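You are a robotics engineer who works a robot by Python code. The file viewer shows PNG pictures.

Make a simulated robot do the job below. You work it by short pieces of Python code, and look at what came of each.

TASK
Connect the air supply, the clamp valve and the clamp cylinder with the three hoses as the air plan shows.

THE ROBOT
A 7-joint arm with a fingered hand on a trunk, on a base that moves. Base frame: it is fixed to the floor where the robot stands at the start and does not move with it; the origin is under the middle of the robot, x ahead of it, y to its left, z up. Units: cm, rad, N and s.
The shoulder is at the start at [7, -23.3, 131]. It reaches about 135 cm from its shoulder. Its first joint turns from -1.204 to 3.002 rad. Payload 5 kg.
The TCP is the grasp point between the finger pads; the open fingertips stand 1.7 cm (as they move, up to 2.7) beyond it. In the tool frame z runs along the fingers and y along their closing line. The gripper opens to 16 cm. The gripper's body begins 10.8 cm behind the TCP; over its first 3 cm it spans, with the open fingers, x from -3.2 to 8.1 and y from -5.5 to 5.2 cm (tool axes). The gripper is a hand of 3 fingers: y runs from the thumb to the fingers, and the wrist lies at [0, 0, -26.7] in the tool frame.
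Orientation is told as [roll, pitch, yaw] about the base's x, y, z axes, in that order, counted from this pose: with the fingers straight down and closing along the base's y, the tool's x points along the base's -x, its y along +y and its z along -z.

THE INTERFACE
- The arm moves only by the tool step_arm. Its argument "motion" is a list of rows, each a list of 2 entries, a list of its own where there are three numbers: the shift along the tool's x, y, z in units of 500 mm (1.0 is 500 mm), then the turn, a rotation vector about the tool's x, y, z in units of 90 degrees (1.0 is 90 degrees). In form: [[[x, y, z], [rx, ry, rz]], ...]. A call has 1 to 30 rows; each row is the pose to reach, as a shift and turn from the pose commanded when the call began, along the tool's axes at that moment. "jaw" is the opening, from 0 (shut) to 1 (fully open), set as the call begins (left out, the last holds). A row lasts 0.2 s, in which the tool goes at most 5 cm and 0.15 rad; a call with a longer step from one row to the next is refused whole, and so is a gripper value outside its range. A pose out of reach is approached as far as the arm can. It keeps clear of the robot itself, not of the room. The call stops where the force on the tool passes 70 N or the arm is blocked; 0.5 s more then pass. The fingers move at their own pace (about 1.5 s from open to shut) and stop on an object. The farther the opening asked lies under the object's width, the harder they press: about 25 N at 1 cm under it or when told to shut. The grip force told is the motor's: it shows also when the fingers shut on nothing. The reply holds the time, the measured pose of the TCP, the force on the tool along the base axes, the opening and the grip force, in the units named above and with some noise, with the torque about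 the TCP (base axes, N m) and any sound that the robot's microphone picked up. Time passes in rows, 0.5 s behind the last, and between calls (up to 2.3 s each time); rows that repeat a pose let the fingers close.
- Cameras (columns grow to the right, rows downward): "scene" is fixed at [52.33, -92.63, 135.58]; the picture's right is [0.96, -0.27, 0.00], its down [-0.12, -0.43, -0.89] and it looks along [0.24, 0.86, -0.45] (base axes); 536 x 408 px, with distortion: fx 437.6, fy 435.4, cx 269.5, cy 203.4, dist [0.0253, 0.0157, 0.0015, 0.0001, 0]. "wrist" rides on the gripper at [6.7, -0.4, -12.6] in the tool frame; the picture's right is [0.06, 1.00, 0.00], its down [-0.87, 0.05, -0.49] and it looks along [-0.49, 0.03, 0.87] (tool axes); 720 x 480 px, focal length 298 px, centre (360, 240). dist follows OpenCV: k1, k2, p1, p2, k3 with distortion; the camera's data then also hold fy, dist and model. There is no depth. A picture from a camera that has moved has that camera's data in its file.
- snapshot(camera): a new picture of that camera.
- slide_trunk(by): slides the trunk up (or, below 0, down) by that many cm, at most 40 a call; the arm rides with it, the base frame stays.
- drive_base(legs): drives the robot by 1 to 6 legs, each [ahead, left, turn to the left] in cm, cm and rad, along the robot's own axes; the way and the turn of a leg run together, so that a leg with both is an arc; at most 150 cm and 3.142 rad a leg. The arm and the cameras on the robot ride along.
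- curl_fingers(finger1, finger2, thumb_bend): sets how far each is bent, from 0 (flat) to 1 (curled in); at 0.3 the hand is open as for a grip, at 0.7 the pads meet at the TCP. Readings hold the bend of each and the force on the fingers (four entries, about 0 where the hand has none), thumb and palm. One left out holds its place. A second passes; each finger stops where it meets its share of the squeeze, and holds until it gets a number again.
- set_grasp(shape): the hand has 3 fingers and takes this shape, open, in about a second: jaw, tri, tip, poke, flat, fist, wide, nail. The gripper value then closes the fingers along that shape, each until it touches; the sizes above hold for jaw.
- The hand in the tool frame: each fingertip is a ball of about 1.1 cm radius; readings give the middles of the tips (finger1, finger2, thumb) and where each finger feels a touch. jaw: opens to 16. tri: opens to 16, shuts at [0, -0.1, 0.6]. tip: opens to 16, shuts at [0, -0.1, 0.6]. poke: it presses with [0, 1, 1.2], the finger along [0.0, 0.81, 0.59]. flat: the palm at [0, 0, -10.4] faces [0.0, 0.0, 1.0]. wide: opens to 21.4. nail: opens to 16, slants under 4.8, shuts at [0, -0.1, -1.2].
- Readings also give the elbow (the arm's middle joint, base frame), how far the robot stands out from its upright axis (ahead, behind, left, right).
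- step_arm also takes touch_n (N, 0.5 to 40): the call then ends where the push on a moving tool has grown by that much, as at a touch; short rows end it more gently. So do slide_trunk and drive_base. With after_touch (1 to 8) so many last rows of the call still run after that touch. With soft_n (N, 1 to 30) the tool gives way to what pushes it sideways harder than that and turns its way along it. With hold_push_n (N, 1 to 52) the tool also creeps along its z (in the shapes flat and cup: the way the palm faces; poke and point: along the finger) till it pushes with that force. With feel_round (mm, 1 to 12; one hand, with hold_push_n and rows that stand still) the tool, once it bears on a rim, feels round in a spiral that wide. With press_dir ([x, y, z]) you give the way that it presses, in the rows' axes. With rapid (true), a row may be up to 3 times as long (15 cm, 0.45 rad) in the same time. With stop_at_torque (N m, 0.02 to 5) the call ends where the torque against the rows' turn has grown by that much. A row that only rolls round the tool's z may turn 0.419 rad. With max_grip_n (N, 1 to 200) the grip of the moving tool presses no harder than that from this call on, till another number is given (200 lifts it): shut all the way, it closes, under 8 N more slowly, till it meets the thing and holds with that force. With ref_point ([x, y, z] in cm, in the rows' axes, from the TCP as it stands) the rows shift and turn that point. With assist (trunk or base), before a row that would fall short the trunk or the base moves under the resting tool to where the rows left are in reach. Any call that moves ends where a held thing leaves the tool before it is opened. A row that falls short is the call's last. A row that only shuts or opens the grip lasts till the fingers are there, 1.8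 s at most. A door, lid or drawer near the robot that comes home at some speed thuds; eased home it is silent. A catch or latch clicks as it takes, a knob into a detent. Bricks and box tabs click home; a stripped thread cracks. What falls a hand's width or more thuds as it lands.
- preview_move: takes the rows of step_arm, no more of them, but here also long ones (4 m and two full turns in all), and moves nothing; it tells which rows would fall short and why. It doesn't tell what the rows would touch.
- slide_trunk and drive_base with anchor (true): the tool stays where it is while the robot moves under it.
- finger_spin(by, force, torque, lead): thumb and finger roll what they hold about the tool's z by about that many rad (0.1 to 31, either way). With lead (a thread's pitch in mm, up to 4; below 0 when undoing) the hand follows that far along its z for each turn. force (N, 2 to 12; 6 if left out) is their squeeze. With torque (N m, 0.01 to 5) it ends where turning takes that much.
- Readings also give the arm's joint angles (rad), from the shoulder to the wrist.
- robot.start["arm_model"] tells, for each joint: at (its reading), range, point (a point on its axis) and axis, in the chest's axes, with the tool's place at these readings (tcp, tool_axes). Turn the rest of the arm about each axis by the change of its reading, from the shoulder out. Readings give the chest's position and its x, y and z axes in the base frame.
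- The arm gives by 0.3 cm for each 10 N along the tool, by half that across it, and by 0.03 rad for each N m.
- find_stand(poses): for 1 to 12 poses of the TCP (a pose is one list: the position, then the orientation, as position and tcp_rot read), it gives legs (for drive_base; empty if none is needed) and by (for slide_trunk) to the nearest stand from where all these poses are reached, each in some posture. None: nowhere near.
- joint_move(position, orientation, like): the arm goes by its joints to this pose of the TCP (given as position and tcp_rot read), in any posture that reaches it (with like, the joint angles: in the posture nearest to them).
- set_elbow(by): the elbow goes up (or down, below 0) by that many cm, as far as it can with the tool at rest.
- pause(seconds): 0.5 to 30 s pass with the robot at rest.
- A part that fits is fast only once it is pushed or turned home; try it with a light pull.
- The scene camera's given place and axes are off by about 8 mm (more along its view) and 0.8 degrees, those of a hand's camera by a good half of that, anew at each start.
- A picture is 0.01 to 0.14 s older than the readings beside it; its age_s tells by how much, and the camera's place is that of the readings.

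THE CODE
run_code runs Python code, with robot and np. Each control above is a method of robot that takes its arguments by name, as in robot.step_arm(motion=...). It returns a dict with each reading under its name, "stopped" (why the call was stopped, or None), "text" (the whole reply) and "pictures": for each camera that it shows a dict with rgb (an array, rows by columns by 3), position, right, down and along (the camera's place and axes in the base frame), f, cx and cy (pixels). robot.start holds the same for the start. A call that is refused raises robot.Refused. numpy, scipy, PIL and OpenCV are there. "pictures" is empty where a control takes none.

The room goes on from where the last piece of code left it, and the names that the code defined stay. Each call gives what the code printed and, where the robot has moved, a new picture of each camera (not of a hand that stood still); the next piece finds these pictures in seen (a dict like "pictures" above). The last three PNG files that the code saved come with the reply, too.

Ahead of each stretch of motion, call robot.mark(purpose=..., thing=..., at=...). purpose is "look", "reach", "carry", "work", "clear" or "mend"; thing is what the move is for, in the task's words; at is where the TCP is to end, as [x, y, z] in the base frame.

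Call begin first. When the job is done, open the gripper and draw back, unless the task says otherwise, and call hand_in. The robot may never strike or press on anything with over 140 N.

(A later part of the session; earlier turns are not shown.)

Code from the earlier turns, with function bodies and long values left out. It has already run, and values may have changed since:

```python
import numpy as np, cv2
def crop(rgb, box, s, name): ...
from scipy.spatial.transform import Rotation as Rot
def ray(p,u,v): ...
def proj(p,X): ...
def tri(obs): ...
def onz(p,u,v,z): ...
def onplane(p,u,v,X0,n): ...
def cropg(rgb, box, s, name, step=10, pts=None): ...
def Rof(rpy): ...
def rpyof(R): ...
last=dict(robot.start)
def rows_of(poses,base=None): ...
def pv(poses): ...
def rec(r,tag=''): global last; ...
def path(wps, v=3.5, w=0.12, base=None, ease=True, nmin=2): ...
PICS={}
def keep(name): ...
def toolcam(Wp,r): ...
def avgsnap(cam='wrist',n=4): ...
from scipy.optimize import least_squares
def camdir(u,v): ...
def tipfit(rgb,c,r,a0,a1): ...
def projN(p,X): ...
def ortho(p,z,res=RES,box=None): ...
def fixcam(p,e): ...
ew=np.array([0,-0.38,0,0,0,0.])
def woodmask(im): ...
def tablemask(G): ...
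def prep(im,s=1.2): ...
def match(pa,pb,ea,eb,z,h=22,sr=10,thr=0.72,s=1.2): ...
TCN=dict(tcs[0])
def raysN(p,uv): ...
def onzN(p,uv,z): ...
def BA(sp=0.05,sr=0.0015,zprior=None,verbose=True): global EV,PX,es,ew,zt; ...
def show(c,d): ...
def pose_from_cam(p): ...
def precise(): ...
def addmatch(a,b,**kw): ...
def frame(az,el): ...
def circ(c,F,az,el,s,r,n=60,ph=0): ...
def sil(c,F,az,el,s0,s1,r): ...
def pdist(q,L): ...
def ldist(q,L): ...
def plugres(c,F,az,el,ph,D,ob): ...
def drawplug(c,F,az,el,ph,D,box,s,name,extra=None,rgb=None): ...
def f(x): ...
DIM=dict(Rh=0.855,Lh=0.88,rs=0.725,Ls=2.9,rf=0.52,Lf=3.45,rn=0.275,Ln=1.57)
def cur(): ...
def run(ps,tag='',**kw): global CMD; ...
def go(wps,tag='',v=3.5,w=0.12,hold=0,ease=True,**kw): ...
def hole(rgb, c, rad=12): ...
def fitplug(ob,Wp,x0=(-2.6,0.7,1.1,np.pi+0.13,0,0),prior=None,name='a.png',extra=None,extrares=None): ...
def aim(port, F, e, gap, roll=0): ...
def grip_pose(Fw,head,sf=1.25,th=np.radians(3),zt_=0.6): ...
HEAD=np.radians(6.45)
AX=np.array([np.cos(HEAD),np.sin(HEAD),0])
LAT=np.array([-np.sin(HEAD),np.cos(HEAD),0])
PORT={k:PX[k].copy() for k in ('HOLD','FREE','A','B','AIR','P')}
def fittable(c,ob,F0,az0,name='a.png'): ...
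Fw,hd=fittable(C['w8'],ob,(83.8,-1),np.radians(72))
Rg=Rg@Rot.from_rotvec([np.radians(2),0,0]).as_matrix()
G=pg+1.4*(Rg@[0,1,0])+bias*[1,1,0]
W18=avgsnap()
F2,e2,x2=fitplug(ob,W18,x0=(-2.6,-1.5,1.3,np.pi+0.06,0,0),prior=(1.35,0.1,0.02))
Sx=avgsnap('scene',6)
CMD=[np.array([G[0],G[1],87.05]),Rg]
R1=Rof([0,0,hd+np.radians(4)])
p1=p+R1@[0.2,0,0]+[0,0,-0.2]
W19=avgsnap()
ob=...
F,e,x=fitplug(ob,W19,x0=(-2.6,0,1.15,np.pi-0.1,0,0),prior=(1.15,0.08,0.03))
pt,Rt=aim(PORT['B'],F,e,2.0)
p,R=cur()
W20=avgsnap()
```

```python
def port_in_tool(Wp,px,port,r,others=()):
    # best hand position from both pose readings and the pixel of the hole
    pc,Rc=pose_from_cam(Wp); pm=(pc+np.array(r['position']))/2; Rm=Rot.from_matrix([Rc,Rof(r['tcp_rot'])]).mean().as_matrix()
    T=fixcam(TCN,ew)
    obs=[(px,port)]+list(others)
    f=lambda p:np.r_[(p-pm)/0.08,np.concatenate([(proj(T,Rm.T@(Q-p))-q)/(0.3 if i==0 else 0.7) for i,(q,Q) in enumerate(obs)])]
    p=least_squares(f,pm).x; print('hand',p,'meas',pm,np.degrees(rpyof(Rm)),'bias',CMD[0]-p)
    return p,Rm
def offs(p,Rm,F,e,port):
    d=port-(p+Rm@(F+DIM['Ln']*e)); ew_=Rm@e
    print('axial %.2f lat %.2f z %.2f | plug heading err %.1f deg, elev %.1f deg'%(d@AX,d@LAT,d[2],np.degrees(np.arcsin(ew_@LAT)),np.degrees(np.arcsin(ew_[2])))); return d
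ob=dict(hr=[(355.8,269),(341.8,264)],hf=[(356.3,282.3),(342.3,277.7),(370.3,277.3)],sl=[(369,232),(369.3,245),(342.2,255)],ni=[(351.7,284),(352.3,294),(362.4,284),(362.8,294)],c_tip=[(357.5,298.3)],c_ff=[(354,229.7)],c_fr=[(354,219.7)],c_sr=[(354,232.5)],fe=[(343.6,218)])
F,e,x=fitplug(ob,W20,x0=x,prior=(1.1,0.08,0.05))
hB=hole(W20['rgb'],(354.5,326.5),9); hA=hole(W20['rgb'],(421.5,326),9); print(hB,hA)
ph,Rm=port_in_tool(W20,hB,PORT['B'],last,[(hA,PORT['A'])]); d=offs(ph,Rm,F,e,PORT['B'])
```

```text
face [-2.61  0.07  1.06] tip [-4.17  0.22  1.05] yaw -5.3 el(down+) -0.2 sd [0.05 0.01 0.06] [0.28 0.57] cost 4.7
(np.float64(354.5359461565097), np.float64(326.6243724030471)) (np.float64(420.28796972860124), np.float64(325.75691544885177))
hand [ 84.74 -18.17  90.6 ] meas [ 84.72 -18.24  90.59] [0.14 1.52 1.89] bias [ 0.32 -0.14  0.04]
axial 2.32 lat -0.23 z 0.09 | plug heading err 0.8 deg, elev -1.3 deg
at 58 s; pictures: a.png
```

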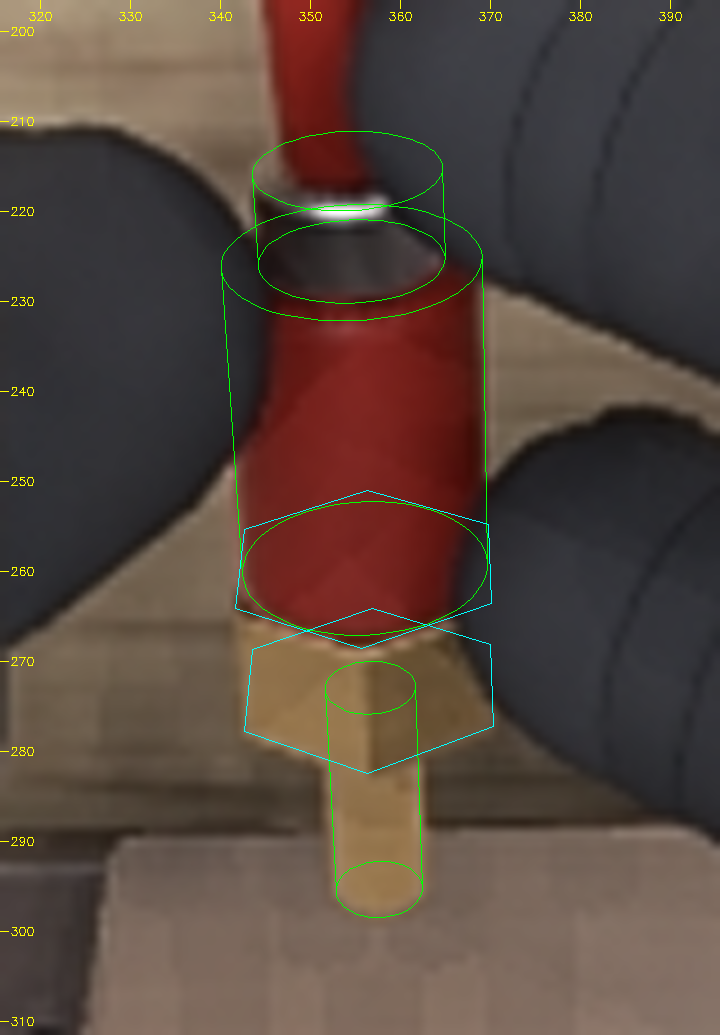

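```python
def corrected(ph,Rm,F,e,port,gap):
    # commanded pose that takes the tip to 'gap' before the port, keeping the present bias
    ew_=Rm@e; v=np.cross(ew_,AX); dR=Rot.from_rotvec(v).as_matrix()
    pnew=port-gap*AX-dR@Rm@(F+DIM['Ln']*e)
    return CMD[0]+(pnew-ph), dR@CMD[1]
p1,R1=corrected(ph,Rm,F,e,PORT['B'],0.3)
robot.mark(purpose='work',thing='red hose, left plug into B',at=list(map(float,p1+1.9*AX)))
r=run([(p1-1.4*AX,R1),(p1-0.7*AX,R1),(p1-0.2*AX,R1),(p1,R1)],'mouth')
def showmouth(F,x,name='a.png'):
    Wp=avgsnap(); T=dict(fixcam(TCN,ew)); T['rgb']=Wp['rgb']; e,_,_=frame(x[3],x[4]); tip=F+DIM['Ln']*e
    u,v=proj(T,tip); print('tip px',u,v,[np.round(proj(T,tip+g*e),1).tolist() for g in (0.15,0.3,0.45)])
    u=int(u);v=int(v)
    drawplug(T,F,x[3],x[4],x[5],DIM,(u-35,v-95,u+35,v+25),8,name,[projN(T,np.array([tip,tip+1.5*e]))])
    cropg(Wp['rgb'],(u-27,v-30,u+28,v+25),16,'b.png',5); return Wp
W21=showmouth(F,x)
```

```text
mouth #24 stopped: None | time: 59.1 | position: [86.74, -18.13, 90.61] | tcp_rot: [0.004, 0.0, 0.019] | contact_force: [-0.7, 0.4, 0.1] | ft_torque: [0.02, -0.02, 0.03] | width: 0.79 | gripper_force: 4.3 | bend: [0.71, 0.68, 0.67] | finger forces: [0.8, 1.6, 0.0, 0.0, 4.0, 0.0] | fingertips: [[1.48, 0.76, 0.69], [-1.49, 1.55, 0.59], [0.0, -1.7, 0.4]] | joint angles: [1.792, 0.489, -2.044, 1.503, -1.213, 0.215, 0.986]
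    touch [[0.78, 0.25, 0.96], [-1.52, 0.71, 0.92], [0.15, -0.83, 0.91]]
    joints allow a turn about the tool's z of [2.094, -4.189]
   cmd [ 87.06 -18.25  90.64] [0.06 0.14 0.77] meas [ 86.79 -18.15  90.55] [ 0.25 -0.03  1.08]
tip px 357.56965050365784 295.21959083524774 [[357.7, 297.3], [357.7, 299.3], [357.8, 301.3]]
at 59 s; pictures: scene, wrist, a.png, b.png
```

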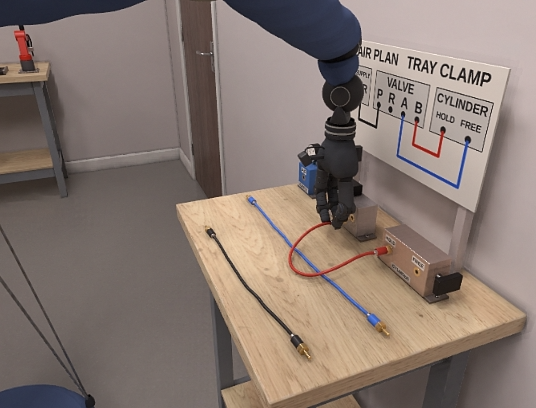

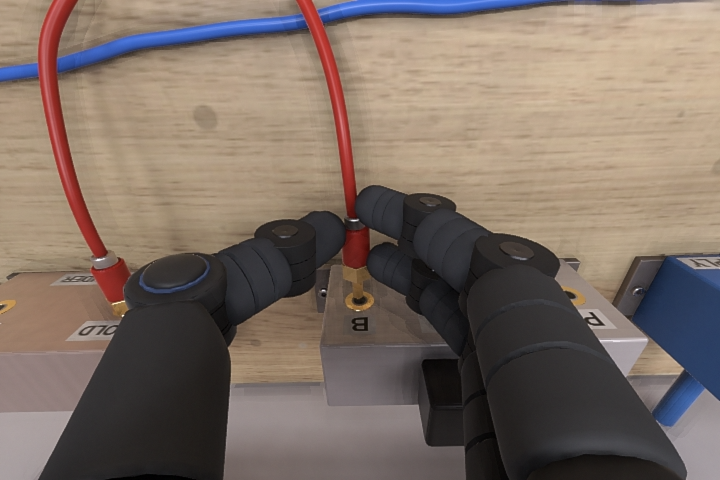

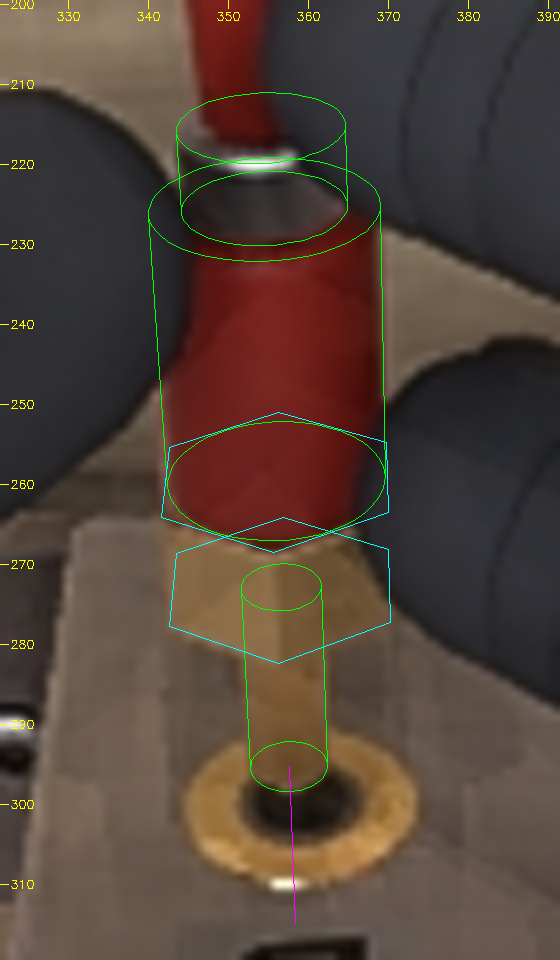

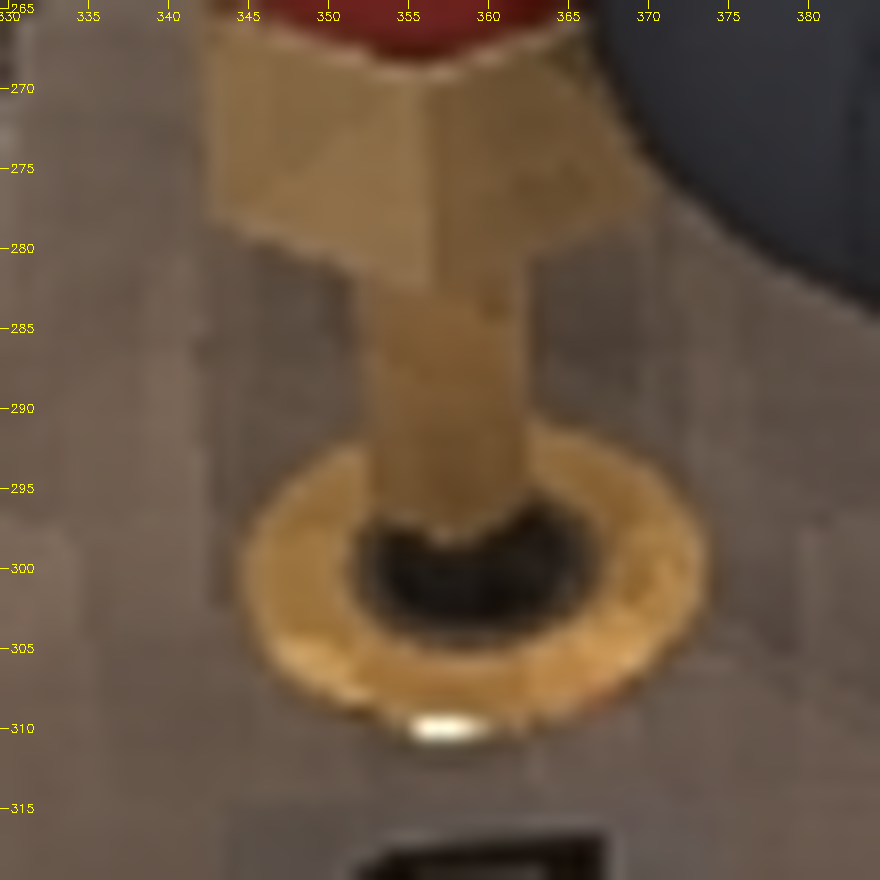

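```python
p,R=cur(); pm=p+0.07*LAT
r=run([(pm+a*AX,R) for a in [0.15,0.4,0.65,0.9,1.1,1.25,1.4,1.5]],'insert',touch_n=4.5)
W22=showmouth(F,x)
```

```text
insert #25 stopped: stopped in row 6: the force on the tool changed by as much as was asked; the commanded pose now lies on the row's line, as far along as the tool got | time: 60.8 | position: [87.75, -17.98, 90.72] | tcp_rot: [0.004, -0.002, 0.019] | contact_force: [0.8, -0.5, 0.0] | ft_torque: [0.01, -0.03, -0.01] | width: 0.8 | gripper_force: 4.9 | bend: [0.71, 0.68, 0.67] | finger forces: [0.6, 1.6, 0.0, 0.0, 4.1, 0.0] | fingertips: [[1.48, 0.76, 0.69], [-1.47, 1.56, 0.58], [0.0, -1.7, 0.4]] | joint angles: [1.787, 0.476, -2.042, 1.475, -1.215, 0.22, 0.974]
    touch [[0.78, 0.16, 0.94], [-1.58, 0.62, 0.91], [0.08, -0.89, 0.88]]
    joints allow a turn about the tool's z of [2.094, -4.189]
    stopped in row 6 the force on the tool changed by as much as was asked; the commanded pose now lies on the row's line, as far along as the tool got
   cmd [ 88.54 -18.02  90.64] [0.06 0.14 0.77] meas [ 87.7  -18.02  90.58] [ 0.15 -0.14  1.09]
   CMD reset to measured
tip px 357.56965050365784 295.21959083524774 [[357.7, 297.3], [357.7, 299.3], [357.8, 301.3]]
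at 61 s; pictures: scene, wrist, a.png, b.png
```

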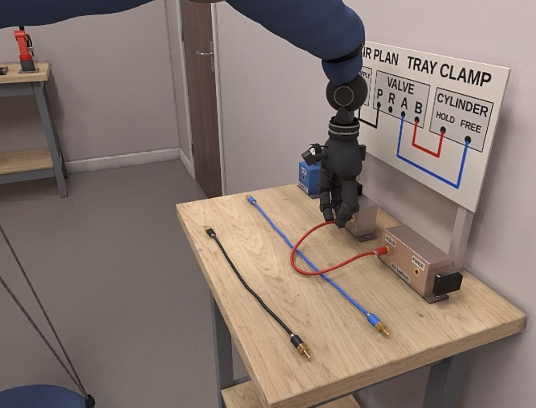

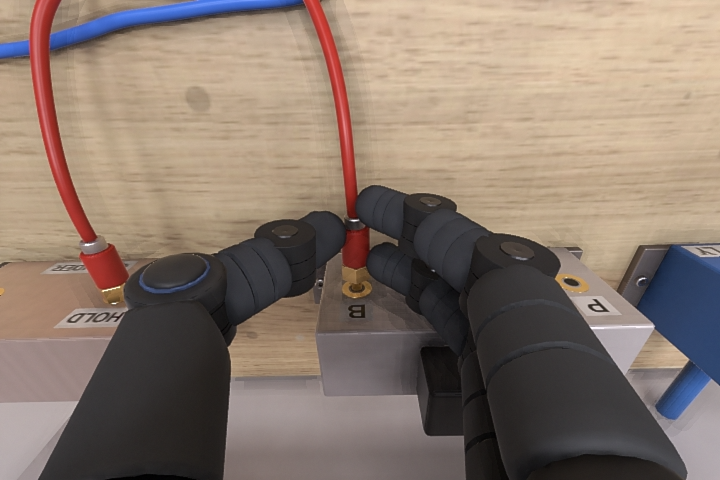

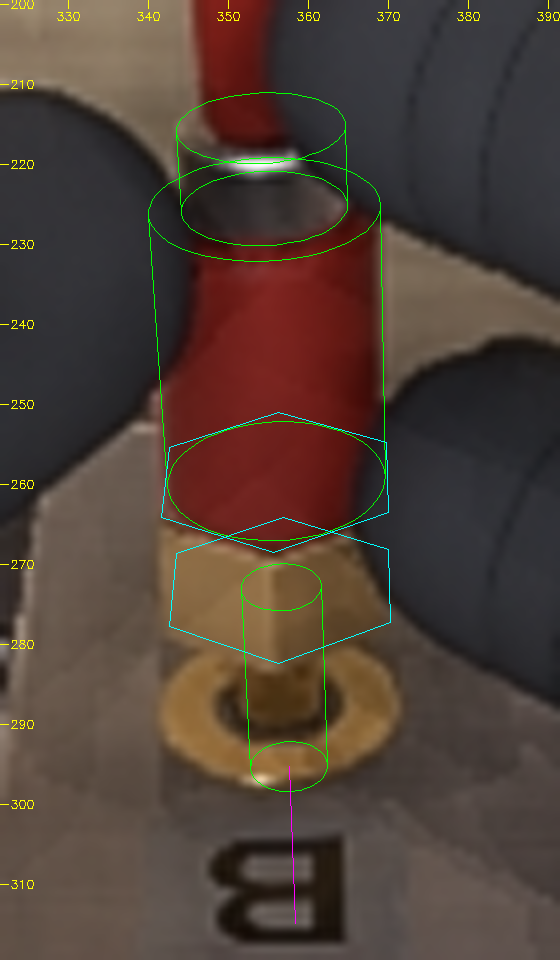

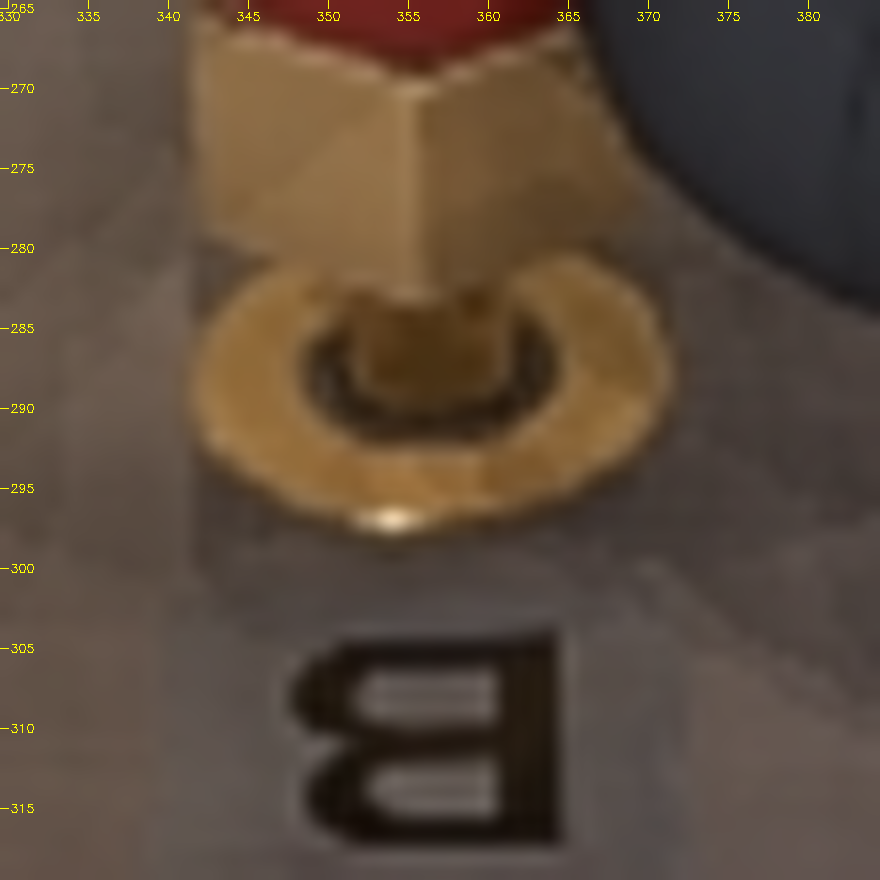

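```python
CMD=[pm+0.92*AX,R]; p,R=cur()
r=run([(p+a*AX,R) for a in [0.15,0.3,0.42,0.52]],'insert')
W22=showmouth(F,x)
cropg(W22['rgb'],(60,220,150,340),8,'c.png',10)
```

```text
insert #26 stopped: None | time: 61.7 | position: [87.99, -18.03, 90.64] | tcp_rot: [0.004, 0.002, 0.021] | contact_force: [-4.9, -1.0, 1.4] | ft_torque: [-0.02, 0.0, 0.05] | width: 0.65 | gripper_force: 5.5 | bend: [0.71, 0.68, 0.67] | finger forces: [1.0, 2.1, 0.0, 0.1, 4.7, 0.0] | fingertips: [[1.48, 0.76, 0.69], [-1.47, 1.56, 0.58], [0.1, -1.72, 0.45]] | joint angles: [1.785, 0.471, -2.042, 1.459, -1.218, 0.227, 0.963]
    touch [[0.82, 0.13, 0.92], [-1.56, 0.73, 0.92], [0.06, -0.76, 0.88]]
    joints allow a turn about the tool's z of [2.094, -4.189]
   cmd [ 88.48 -18.02  90.64] [0.06 0.14 0.77] meas [ 87.95 -18.05  90.62] [0.21 0.12 1.15]
tip px 357.56965050365784 295.21959083524774 [[357.7, 297.3], [357.7, 299.3], [357.8, 301.3]]
at 62 s; pictures: scene, wrist, a.png, b.png, c.png
```

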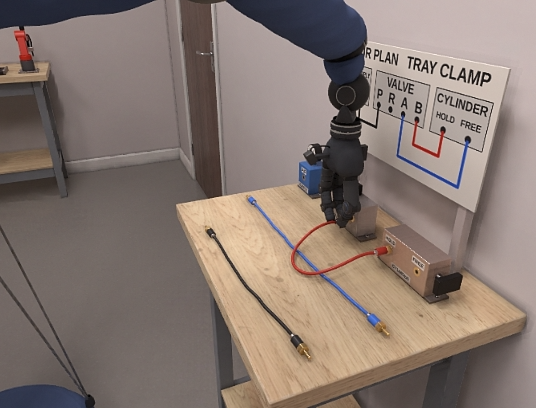

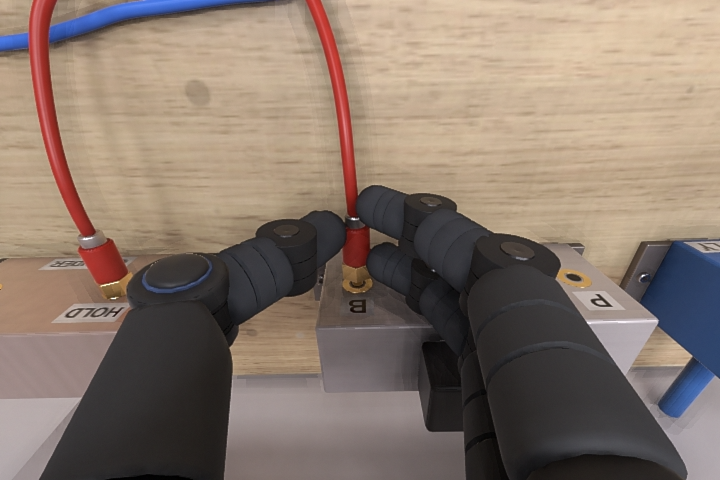

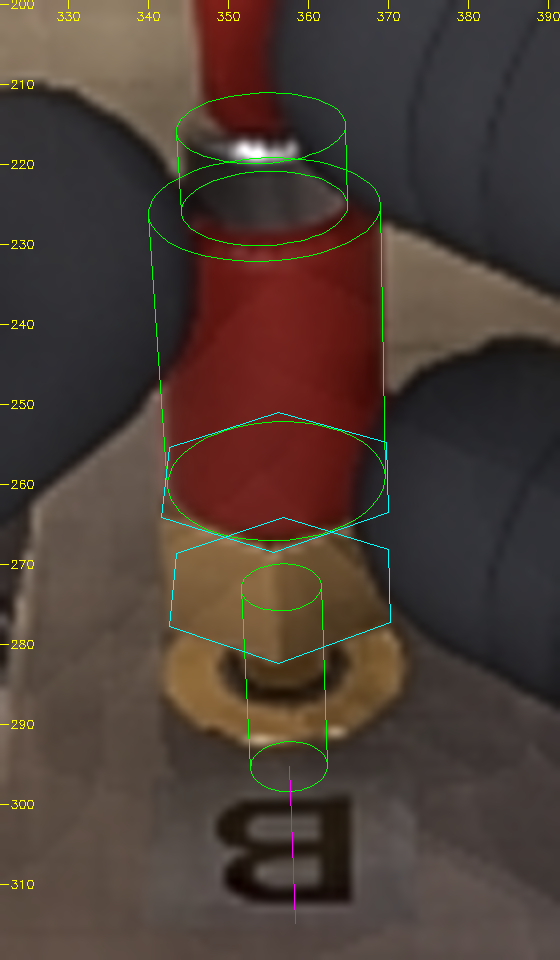

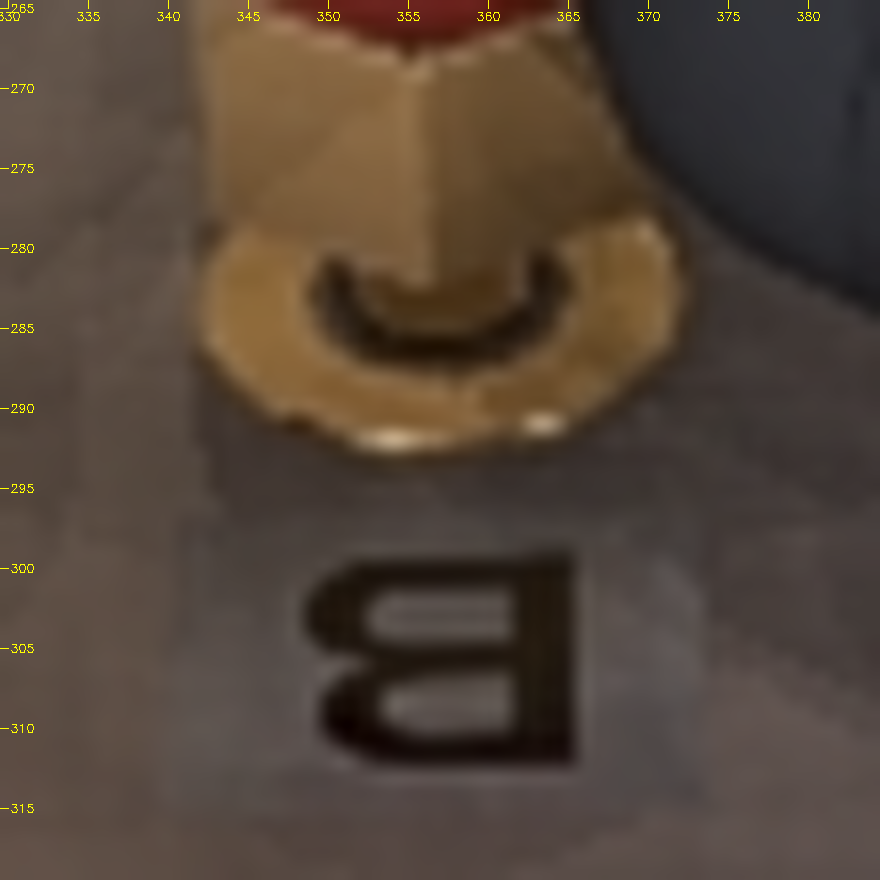

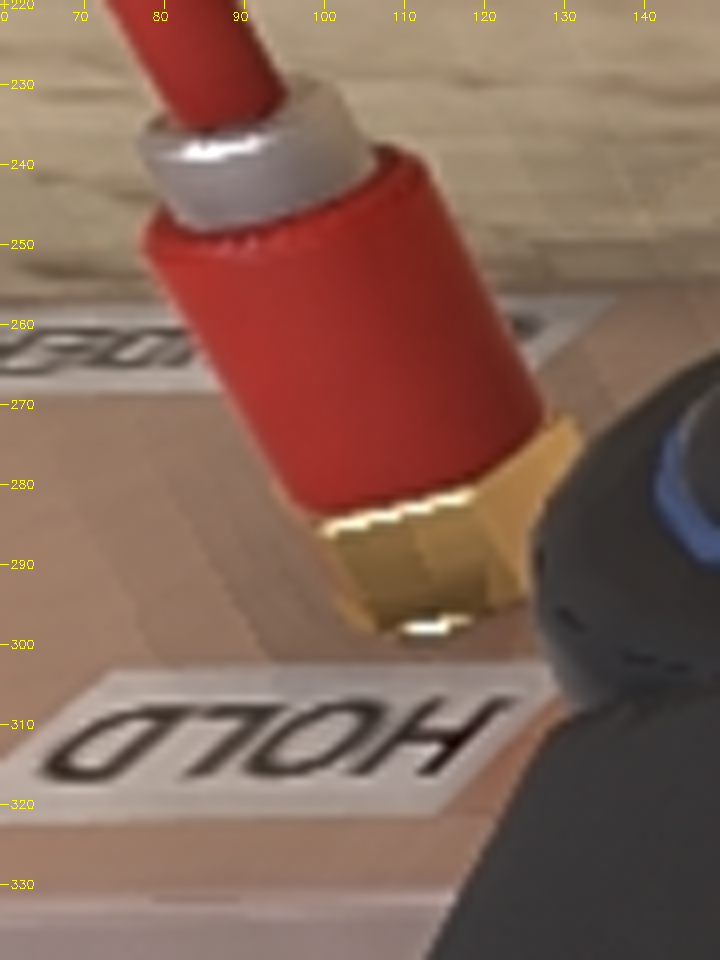

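```python
def regrip(port,gap,bias,jaw=0.14,th=3,roll=0,sf=1.2):
    global CMD
    pg,Rg=grip_pose(port-gap*AX,HEAD,sf=sf,th=np.radians(th),zt_=0.55)
    if roll:
        dR=Rot.from_rotvec(AX*np.radians(roll)).as_matrix(); pg=port+dR@(pg-port); Rg=dR@Rg
    pg=pg+bias; p,R=cur(); pa=p-0.15*AX
    ps=[(pa,R)]*2; C0=CMD; CMD=[pa,R]; ps+=path([(pg,Rg)],v=0.35,w=0.05,ease=False); CMD=C0
    return run(ps,'regrip',jaw=jaw)
robot.mark(purpose='work',thing='red hose, left plug into B',at=list(map(float,PORT['B']-2.7*AX+[0,0,0.55])))
r=regrip(PORT['B'],0.67,np.array([0.28,-0.05,0.05]))
W23=avgsnap(); cropg(W23['rgb'],(290,180,440,320),7,'b.png',10)
```

```text
regrip #27 stopped: None | time: 63.2 | position: [87.88, -18.18, 90.12] | tcp_rot: [-0.001, 0.005, 0.169] | contact_force: [-0.8, -0.1, 0.2] | ft_torque: [0.02, 0.0, 0.0] | width: 2.28 | gripper_force: 0.2 | bend: [0.64, 0.64, 0.64] | finger forces: [0.0, 0.0, 0.0, 0.1, 0.0, 0.0] | fingertips: [[1.46, 2.11, 0.65], [-1.49, 2.26, 0.63], [0.07, -2.23, 0.4]] | joint angles: [1.789, 0.466, -2.063, 1.461, -1.204, 0.234, 0.82]
    joints allow a turn about the tool's z of [2.269, -4.014]
   cmd [ 88.22 -18.2   90.13] [0.   0.   9.45] meas [ 87.87 -18.19  90.08] [-0.03  0.3   9.68]
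at 63 s; pictures: scene, wrist, b.png
```

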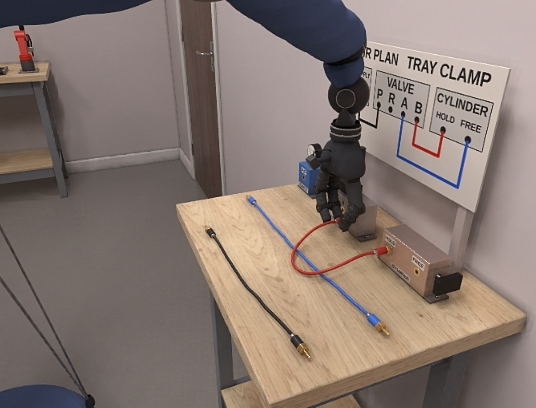

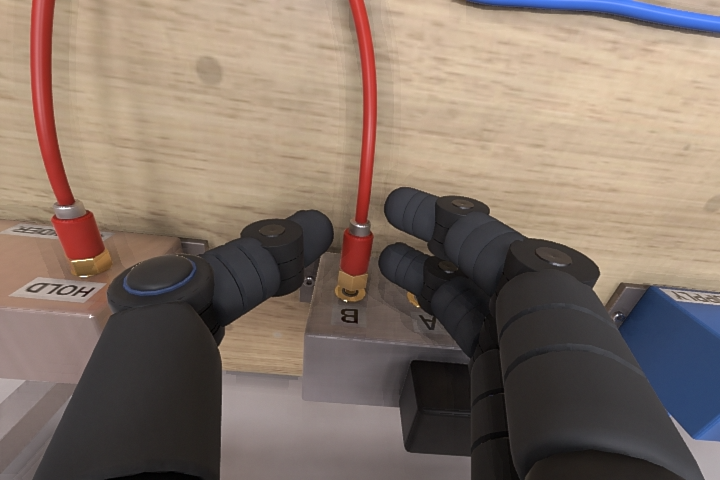

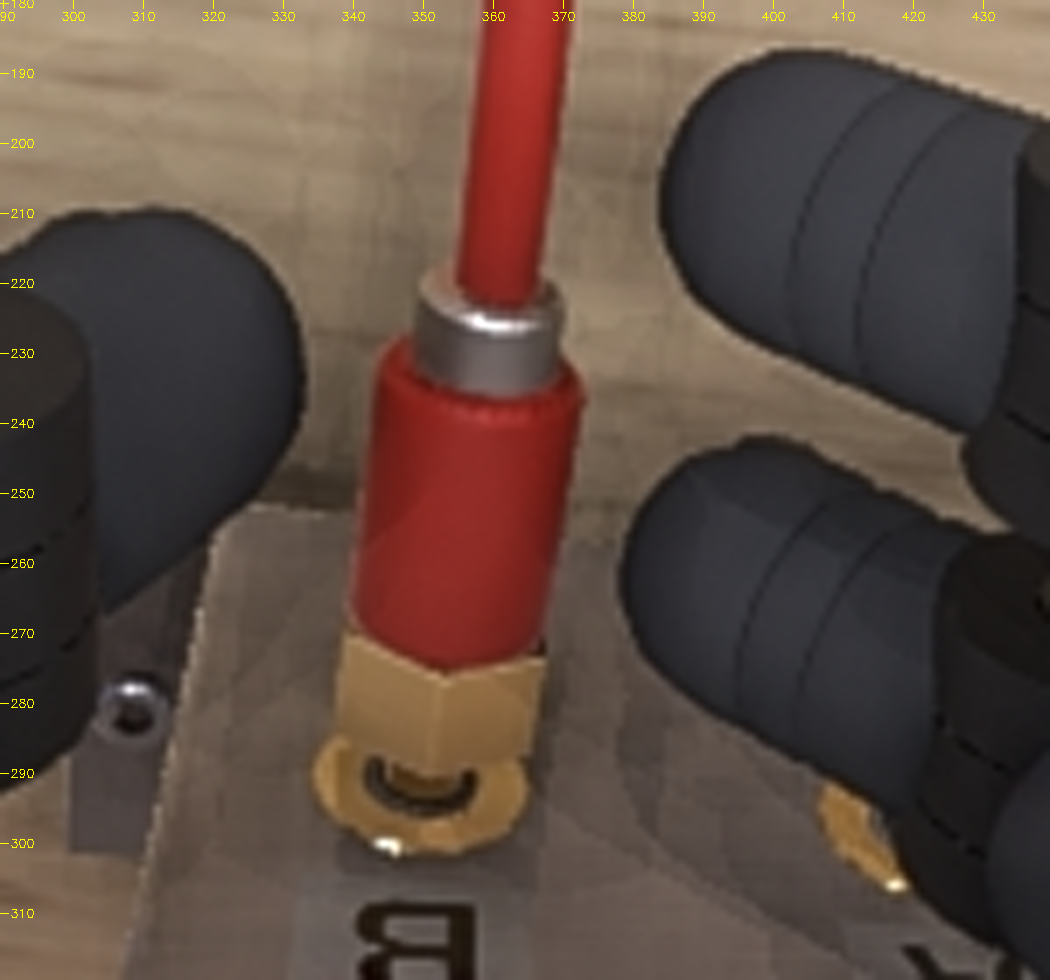

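```python
def close_firm(n=8):
    p,R=cur(); r=run([(p,R)]*n,'close',jaw=0)
    for i in range(2):
        if r['gripper_force']>18: break
        r=rec(robot.pause(seconds=0.5),'wait')
    return r
def press(gap,extra=0.7,touch=35):
    p,R=cur(); L=gap+extra; n=int(np.ceil(L/0.16))
    return run([(p+a*AX,R) for a in np.linspace(L/n,L,n)],'press',touch_n=touch)
def pull(r,to=5.0):
    p,R=cur(); f=-np.array(r['contact_force'])@AX; b=(f+to)*0.034
    return run([(p-a*AX,R) for a in (0.4*b,0.8*b,b,b,b)],'pull')
r=close_firm()
if r['gripper_force']>18:
    r=press(0.72)
    if r.get('heard'):
        robot.mark(purpose='work',thing='red hose, light pull at B',at=list(map(float,CMD[0]-0.9*AX)))
        r=pull(r)
W24=avgsnap(); cropg(W24['rgb'],(290,180,440,320),7,'b.png',10)
```

```text
close #28 stopped: None | time: 65.4 | position: [87.86, -18.18, 90.14] | tcp_rot: [0.001, 0.005, 0.167] | contact_force: [-0.4, -0.5, -0.4] | ft_torque: [-0.01, 0.04, -0.07] | width: 0.69 | gripper_force: 24.9 | bend: [0.71, 0.69, 0.67] | finger forces: [1.9, 10.6, 0.0, 0.0, 23.8, 0.0] | fingertips: [[1.51, 0.87, 0.66], [-1.46, 1.41, 0.48], [-0.01, -1.7, 0.47]] | joint angles: [1.789, 0.466, -2.061, 1.461, -1.204, 0.234, 0.822]
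    mean force [-0.08, -0.08, 0.44]
    touch [[0.67, 0.45, 0.63], [-1.55, 0.62, 0.48], [-0.03, -0.77, 0.46]]
    joints allow a turn about the tool's z of [2.269, -4.014]
   cmd [ 88.22 -18.2   90.13] [0.   0.   9.45] meas [ 87.85 -18.19  90.1 ] [0.03 0.3  9.56]
press #29 stopped: None | time: 67.5 | position: [88.57, -18.0, 89.98] | tcp_rot: [0.0, 0.013, 0.166] | contact_force: [-24.9, -2.9, 5.2] | ft_torque: [0.01, 0.12, -0.07] | width: 0.69 | gripper_force: 24.9 | bend: [0.71, 0.69, 0.67] | finger forces: [6.0, 11.5, 0.0, 0.0, 25.3, 0.0] | fingertips: [[1.54, 0.77, 0.75], [-1.46, 1.41, 0.48], [-0.06, -1.64, 0.4]] | joint angles: [1.78, 0.449, -2.063, 1.419, -1.211, 0.251, 0.799]
    touch [[0.87, 0.45, 0.57], [-1.44, 0.56, 0.49], [-0.04, -0.74, 0.47]]
    joints allow a turn about the tool's z of [2.269, -4.014]
    heard snap
   cmd [ 89.64 -18.04  90.13] [0.   0.   9.45] meas [ 88.64 -18.05  89.96] [0.02 0.73 9.59]
pull #30 stopped: None | time: 68.6 | position: [88.49, -17.99, 89.98] | tcp_rot: [0.002, 0.001, 0.166] | contact_force: [6.9, 0.0, 0.5] | ft_torque: [-0.02, -0.02, -0.06] | width: 0.69 | gripper_force: 25.1 | bend: [0.71, 0.69, 0.67] | finger forces: [1.3, 10.2, 0.0, 0.0, 24.2, 0.0] | fingertips: [[1.46, 0.7, 0.58], [-1.46, 1.41, 0.48], [0.08, -1.73, 0.49]] | joint angles: [1.785, 0.463, -2.056, 1.447, -1.208, 0.234, 0.813]
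    mean force [5.92, -0.65, -0.46]
    touch [[0.69, 0.46, 0.61], [-1.49, 0.54, 0.57], [-0.06, -0.81, 0.56]]
    joints allow a turn about the tool's z of [2.269, -4.014]
   cmd [ 88.62 -18.15  90.13] [0.   0.   9.45] meas [ 88.46 -18.    90.07] [0.1  0.07 9.54]
at 69 s; pictures: scene, wrist, b.png
```

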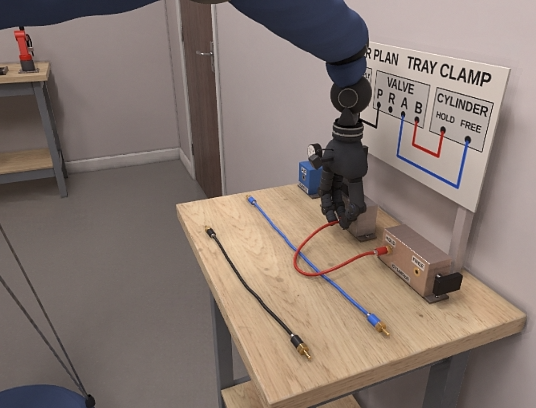

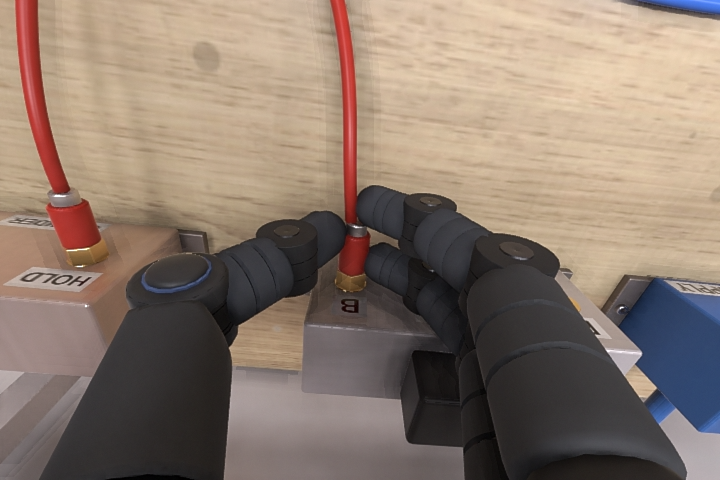

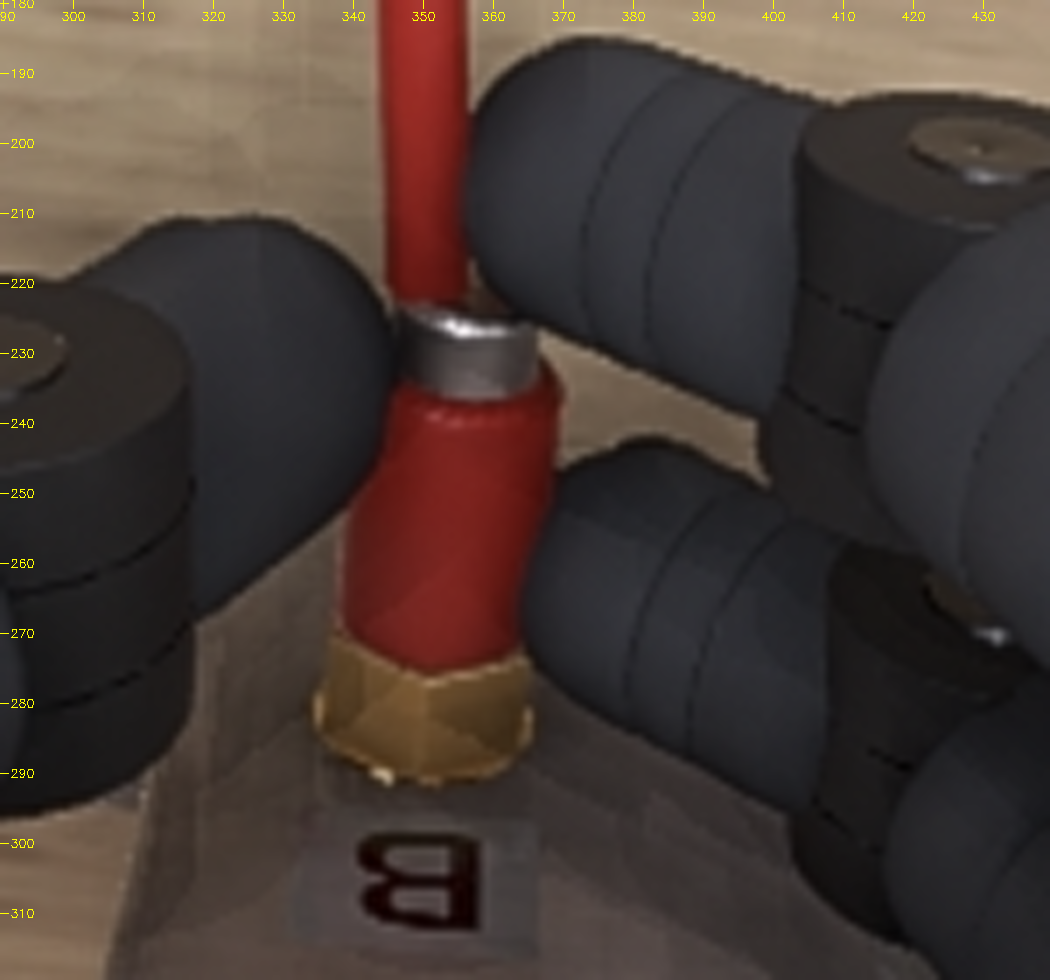

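```python
def leave(wps,jaw,tag,nopen=3,v=3.2,w=0.12,rise=(-0.7,0,3.2),fwd=0.17):
    global CMD
    p,R=cur(); pa=p+fwd*AX; ps=[(pa,R)]*nopen
    C0=CMD; CMD=[pa,R]; ps+=path([(pa+np.array(rise),R)]+wps,v=v,w=w); CMD=C0
    print(len(ps)); return run(ps,tag,jaw=jaw)
robot.mark(purpose='reach',thing='blue hose, right plug',at=[82.9,-44,86.9])
r=leave([((84.5,-32,94.5),[0,0,np.radians(-35)]),((83.0,-43.9,91.3),[0,0,np.radians(-73)])],0.2,'hoverBR')
W25=avgsnap(); cropg(W25['rgb'],(320,150,400,260),9,'a.png',10)
```

```text
19
hoverBR #31 stopped: None | time: 72.9 | position: [82.86, -43.7, 91.37] | tcp_rot: [-0.004, 0.005, -1.268] | contact_force: [0.6, 0.5, 0.1] | ft_torque: [0.05, 0.0, 0.03] | width: 3.33 | gripper_force: 0.0 | bend: [0.62, 0.62, 0.61] | finger forces: [0.0, 0.1, 0.1, 0.0, 0.1, 0.1] | fingertips: [[1.54, 2.78, 0.58], [-1.5, 2.66, 0.56], [0.01, -2.83, 0.36]] | joint angles: [1.815, 0.84, -2.049, 1.532, -1.283, 0.171, 1.946]
    joints allow a turn about the tool's z of [1.047, -5.061]
   cmd [ 83.  -43.9  91.3] [  0.   0. -73.] meas [ 82.84 -43.7   91.25] [ -0.24   0.23 -72.67]
at 73 s; pictures: scene, wrist, a.png
```

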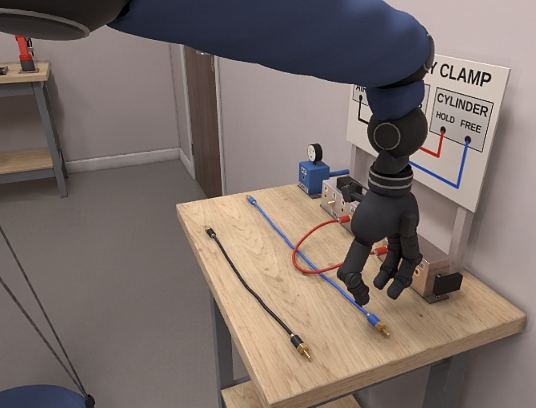

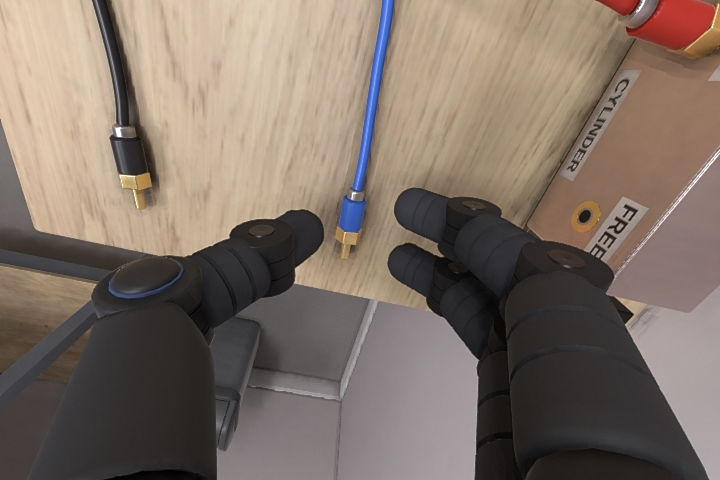

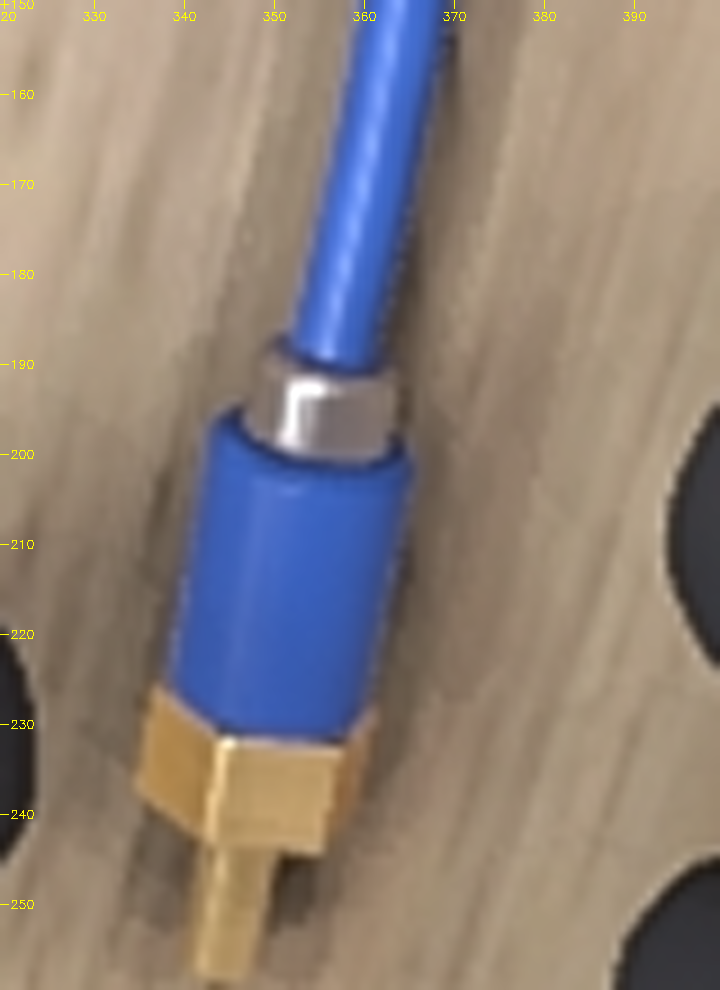

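```python
def measured(Wp,r):
    pc,Rc=pose_from_cam(Wp); return (pc+np.array(r['position']))/2, Rot.from_matrix([Rc,Rof(r['tcp_rot'])]).mean().as_matrix()
def camat(p,R,Wp):
    T=fixcam(TCN,ew); c=dict(T); c['position']=p+R@T['position']
    for k in ('right','down','along'): c[k]=R@T[k]
    c['rgb']=Wp['rgb']; return c
hF=hole(W25['rgb'],(585,216),11); print(hF)
ph,Rm=port_in_tool(W25,hF,PORT['FREE'],last)
ob=dict(hr=[(344.2,231.5),(357.5,232.3),(336.8,225.5)],hf=[(342.3,243.7),(355.5,244.5),(334.5,237)],sl=[(342.6,200),(338.3,222),(365.2,203),(361,225)],ni=[(341.7,246),(340.6,255),(350.2,247),(348,256)],c_tip=[(344.3,259.3)],c_sr=[(353,204)],c_ff=[(354,201.3)],c_fr=[(355,192)])
Fw,hd=fittable(camat(ph,Rm,W25),ob,(83.5,-46.5),np.radians(-77))
def pick(Fw,hd,ph,Rm,thing,sf=1.1,th=1,off=0,z=86.87):
    pg,Rg=grip_pose(Fw,hd,sf=sf,th=np.radians(th)); pg[2]=z; pg=pg+off*(Rg@[0,1,0])
    b=CMD[0]-ph; b[2]=0; G=pg+b; print('grip at',pg,np.degrees(rpyof(Rg)),'bias',b)
    robot.mark(purpose='reach',thing=thing,at=list(map(float,G)))
    ps=path([((G[0],G[1],z+2.6),Rg)],v=1.0,w=0.05,ease=False)+[(G+[0,0,dz],Rg) for dz in (1.6,0.8,0.3,0.1,0)]
    return run(ps,'down')
r=pick(Fw,hd,ph,Rm,'blue hose, right plug')
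W26=avgsnap(); cropg(W26['rgb'],(290,180,440,320),7,'b.png',10)
```

```text
(np.float64(584.296719858156), np.float64(215.90508542875565))
hand [ 82.91 -43.69  91.32] meas [ 82.84 -43.7   91.25] [ -0.24   0.23 -72.67] bias [ 0.09 -0.21 -0.02]
face [ 83.2  -46.69  85.76] heading -79.08903151444471 el 0.3359408490187446 cost 12.54796038767675
grip at [ 82.71 -44.16  86.87] [  0.     0.   -78.09] bias [ 0.09 -0.21  0.  ]
down #32 stopped: None | time: 74.5 | position: [82.53, -44.44, 86.81] | tcp_rot: [-0.004, 0.004, -1.354] | contact_force: [-0.3, -0.4, 1.3] | ft_torque: [-0.03, 0.0, 0.01] | width: 3.33 | gripper_force: 0.0 | bend: [0.62, 0.62, 0.61] | finger forces: [0.1, 0.1, 0.0, 0.0, 0.0, 0.0] | fingertips: [[1.54, 2.78, 0.58], [-1.5, 2.66, 0.56], [0.01, -2.83, 0.36]] | joint angles: [1.765, 0.846, -2.061, 1.522, -1.232, 0.141, 2.025]
    joints allow a turn about the tool's z of [1.047, -5.061]
   cmd [ 82.8  -44.37  86.87] [  0.     0.   -78.09] meas [ 82.46 -44.37  86.76] [ -0.25   0.22 -77.6 ]
at 75 s; pictures: scene, wrist, a.png, b.png
```

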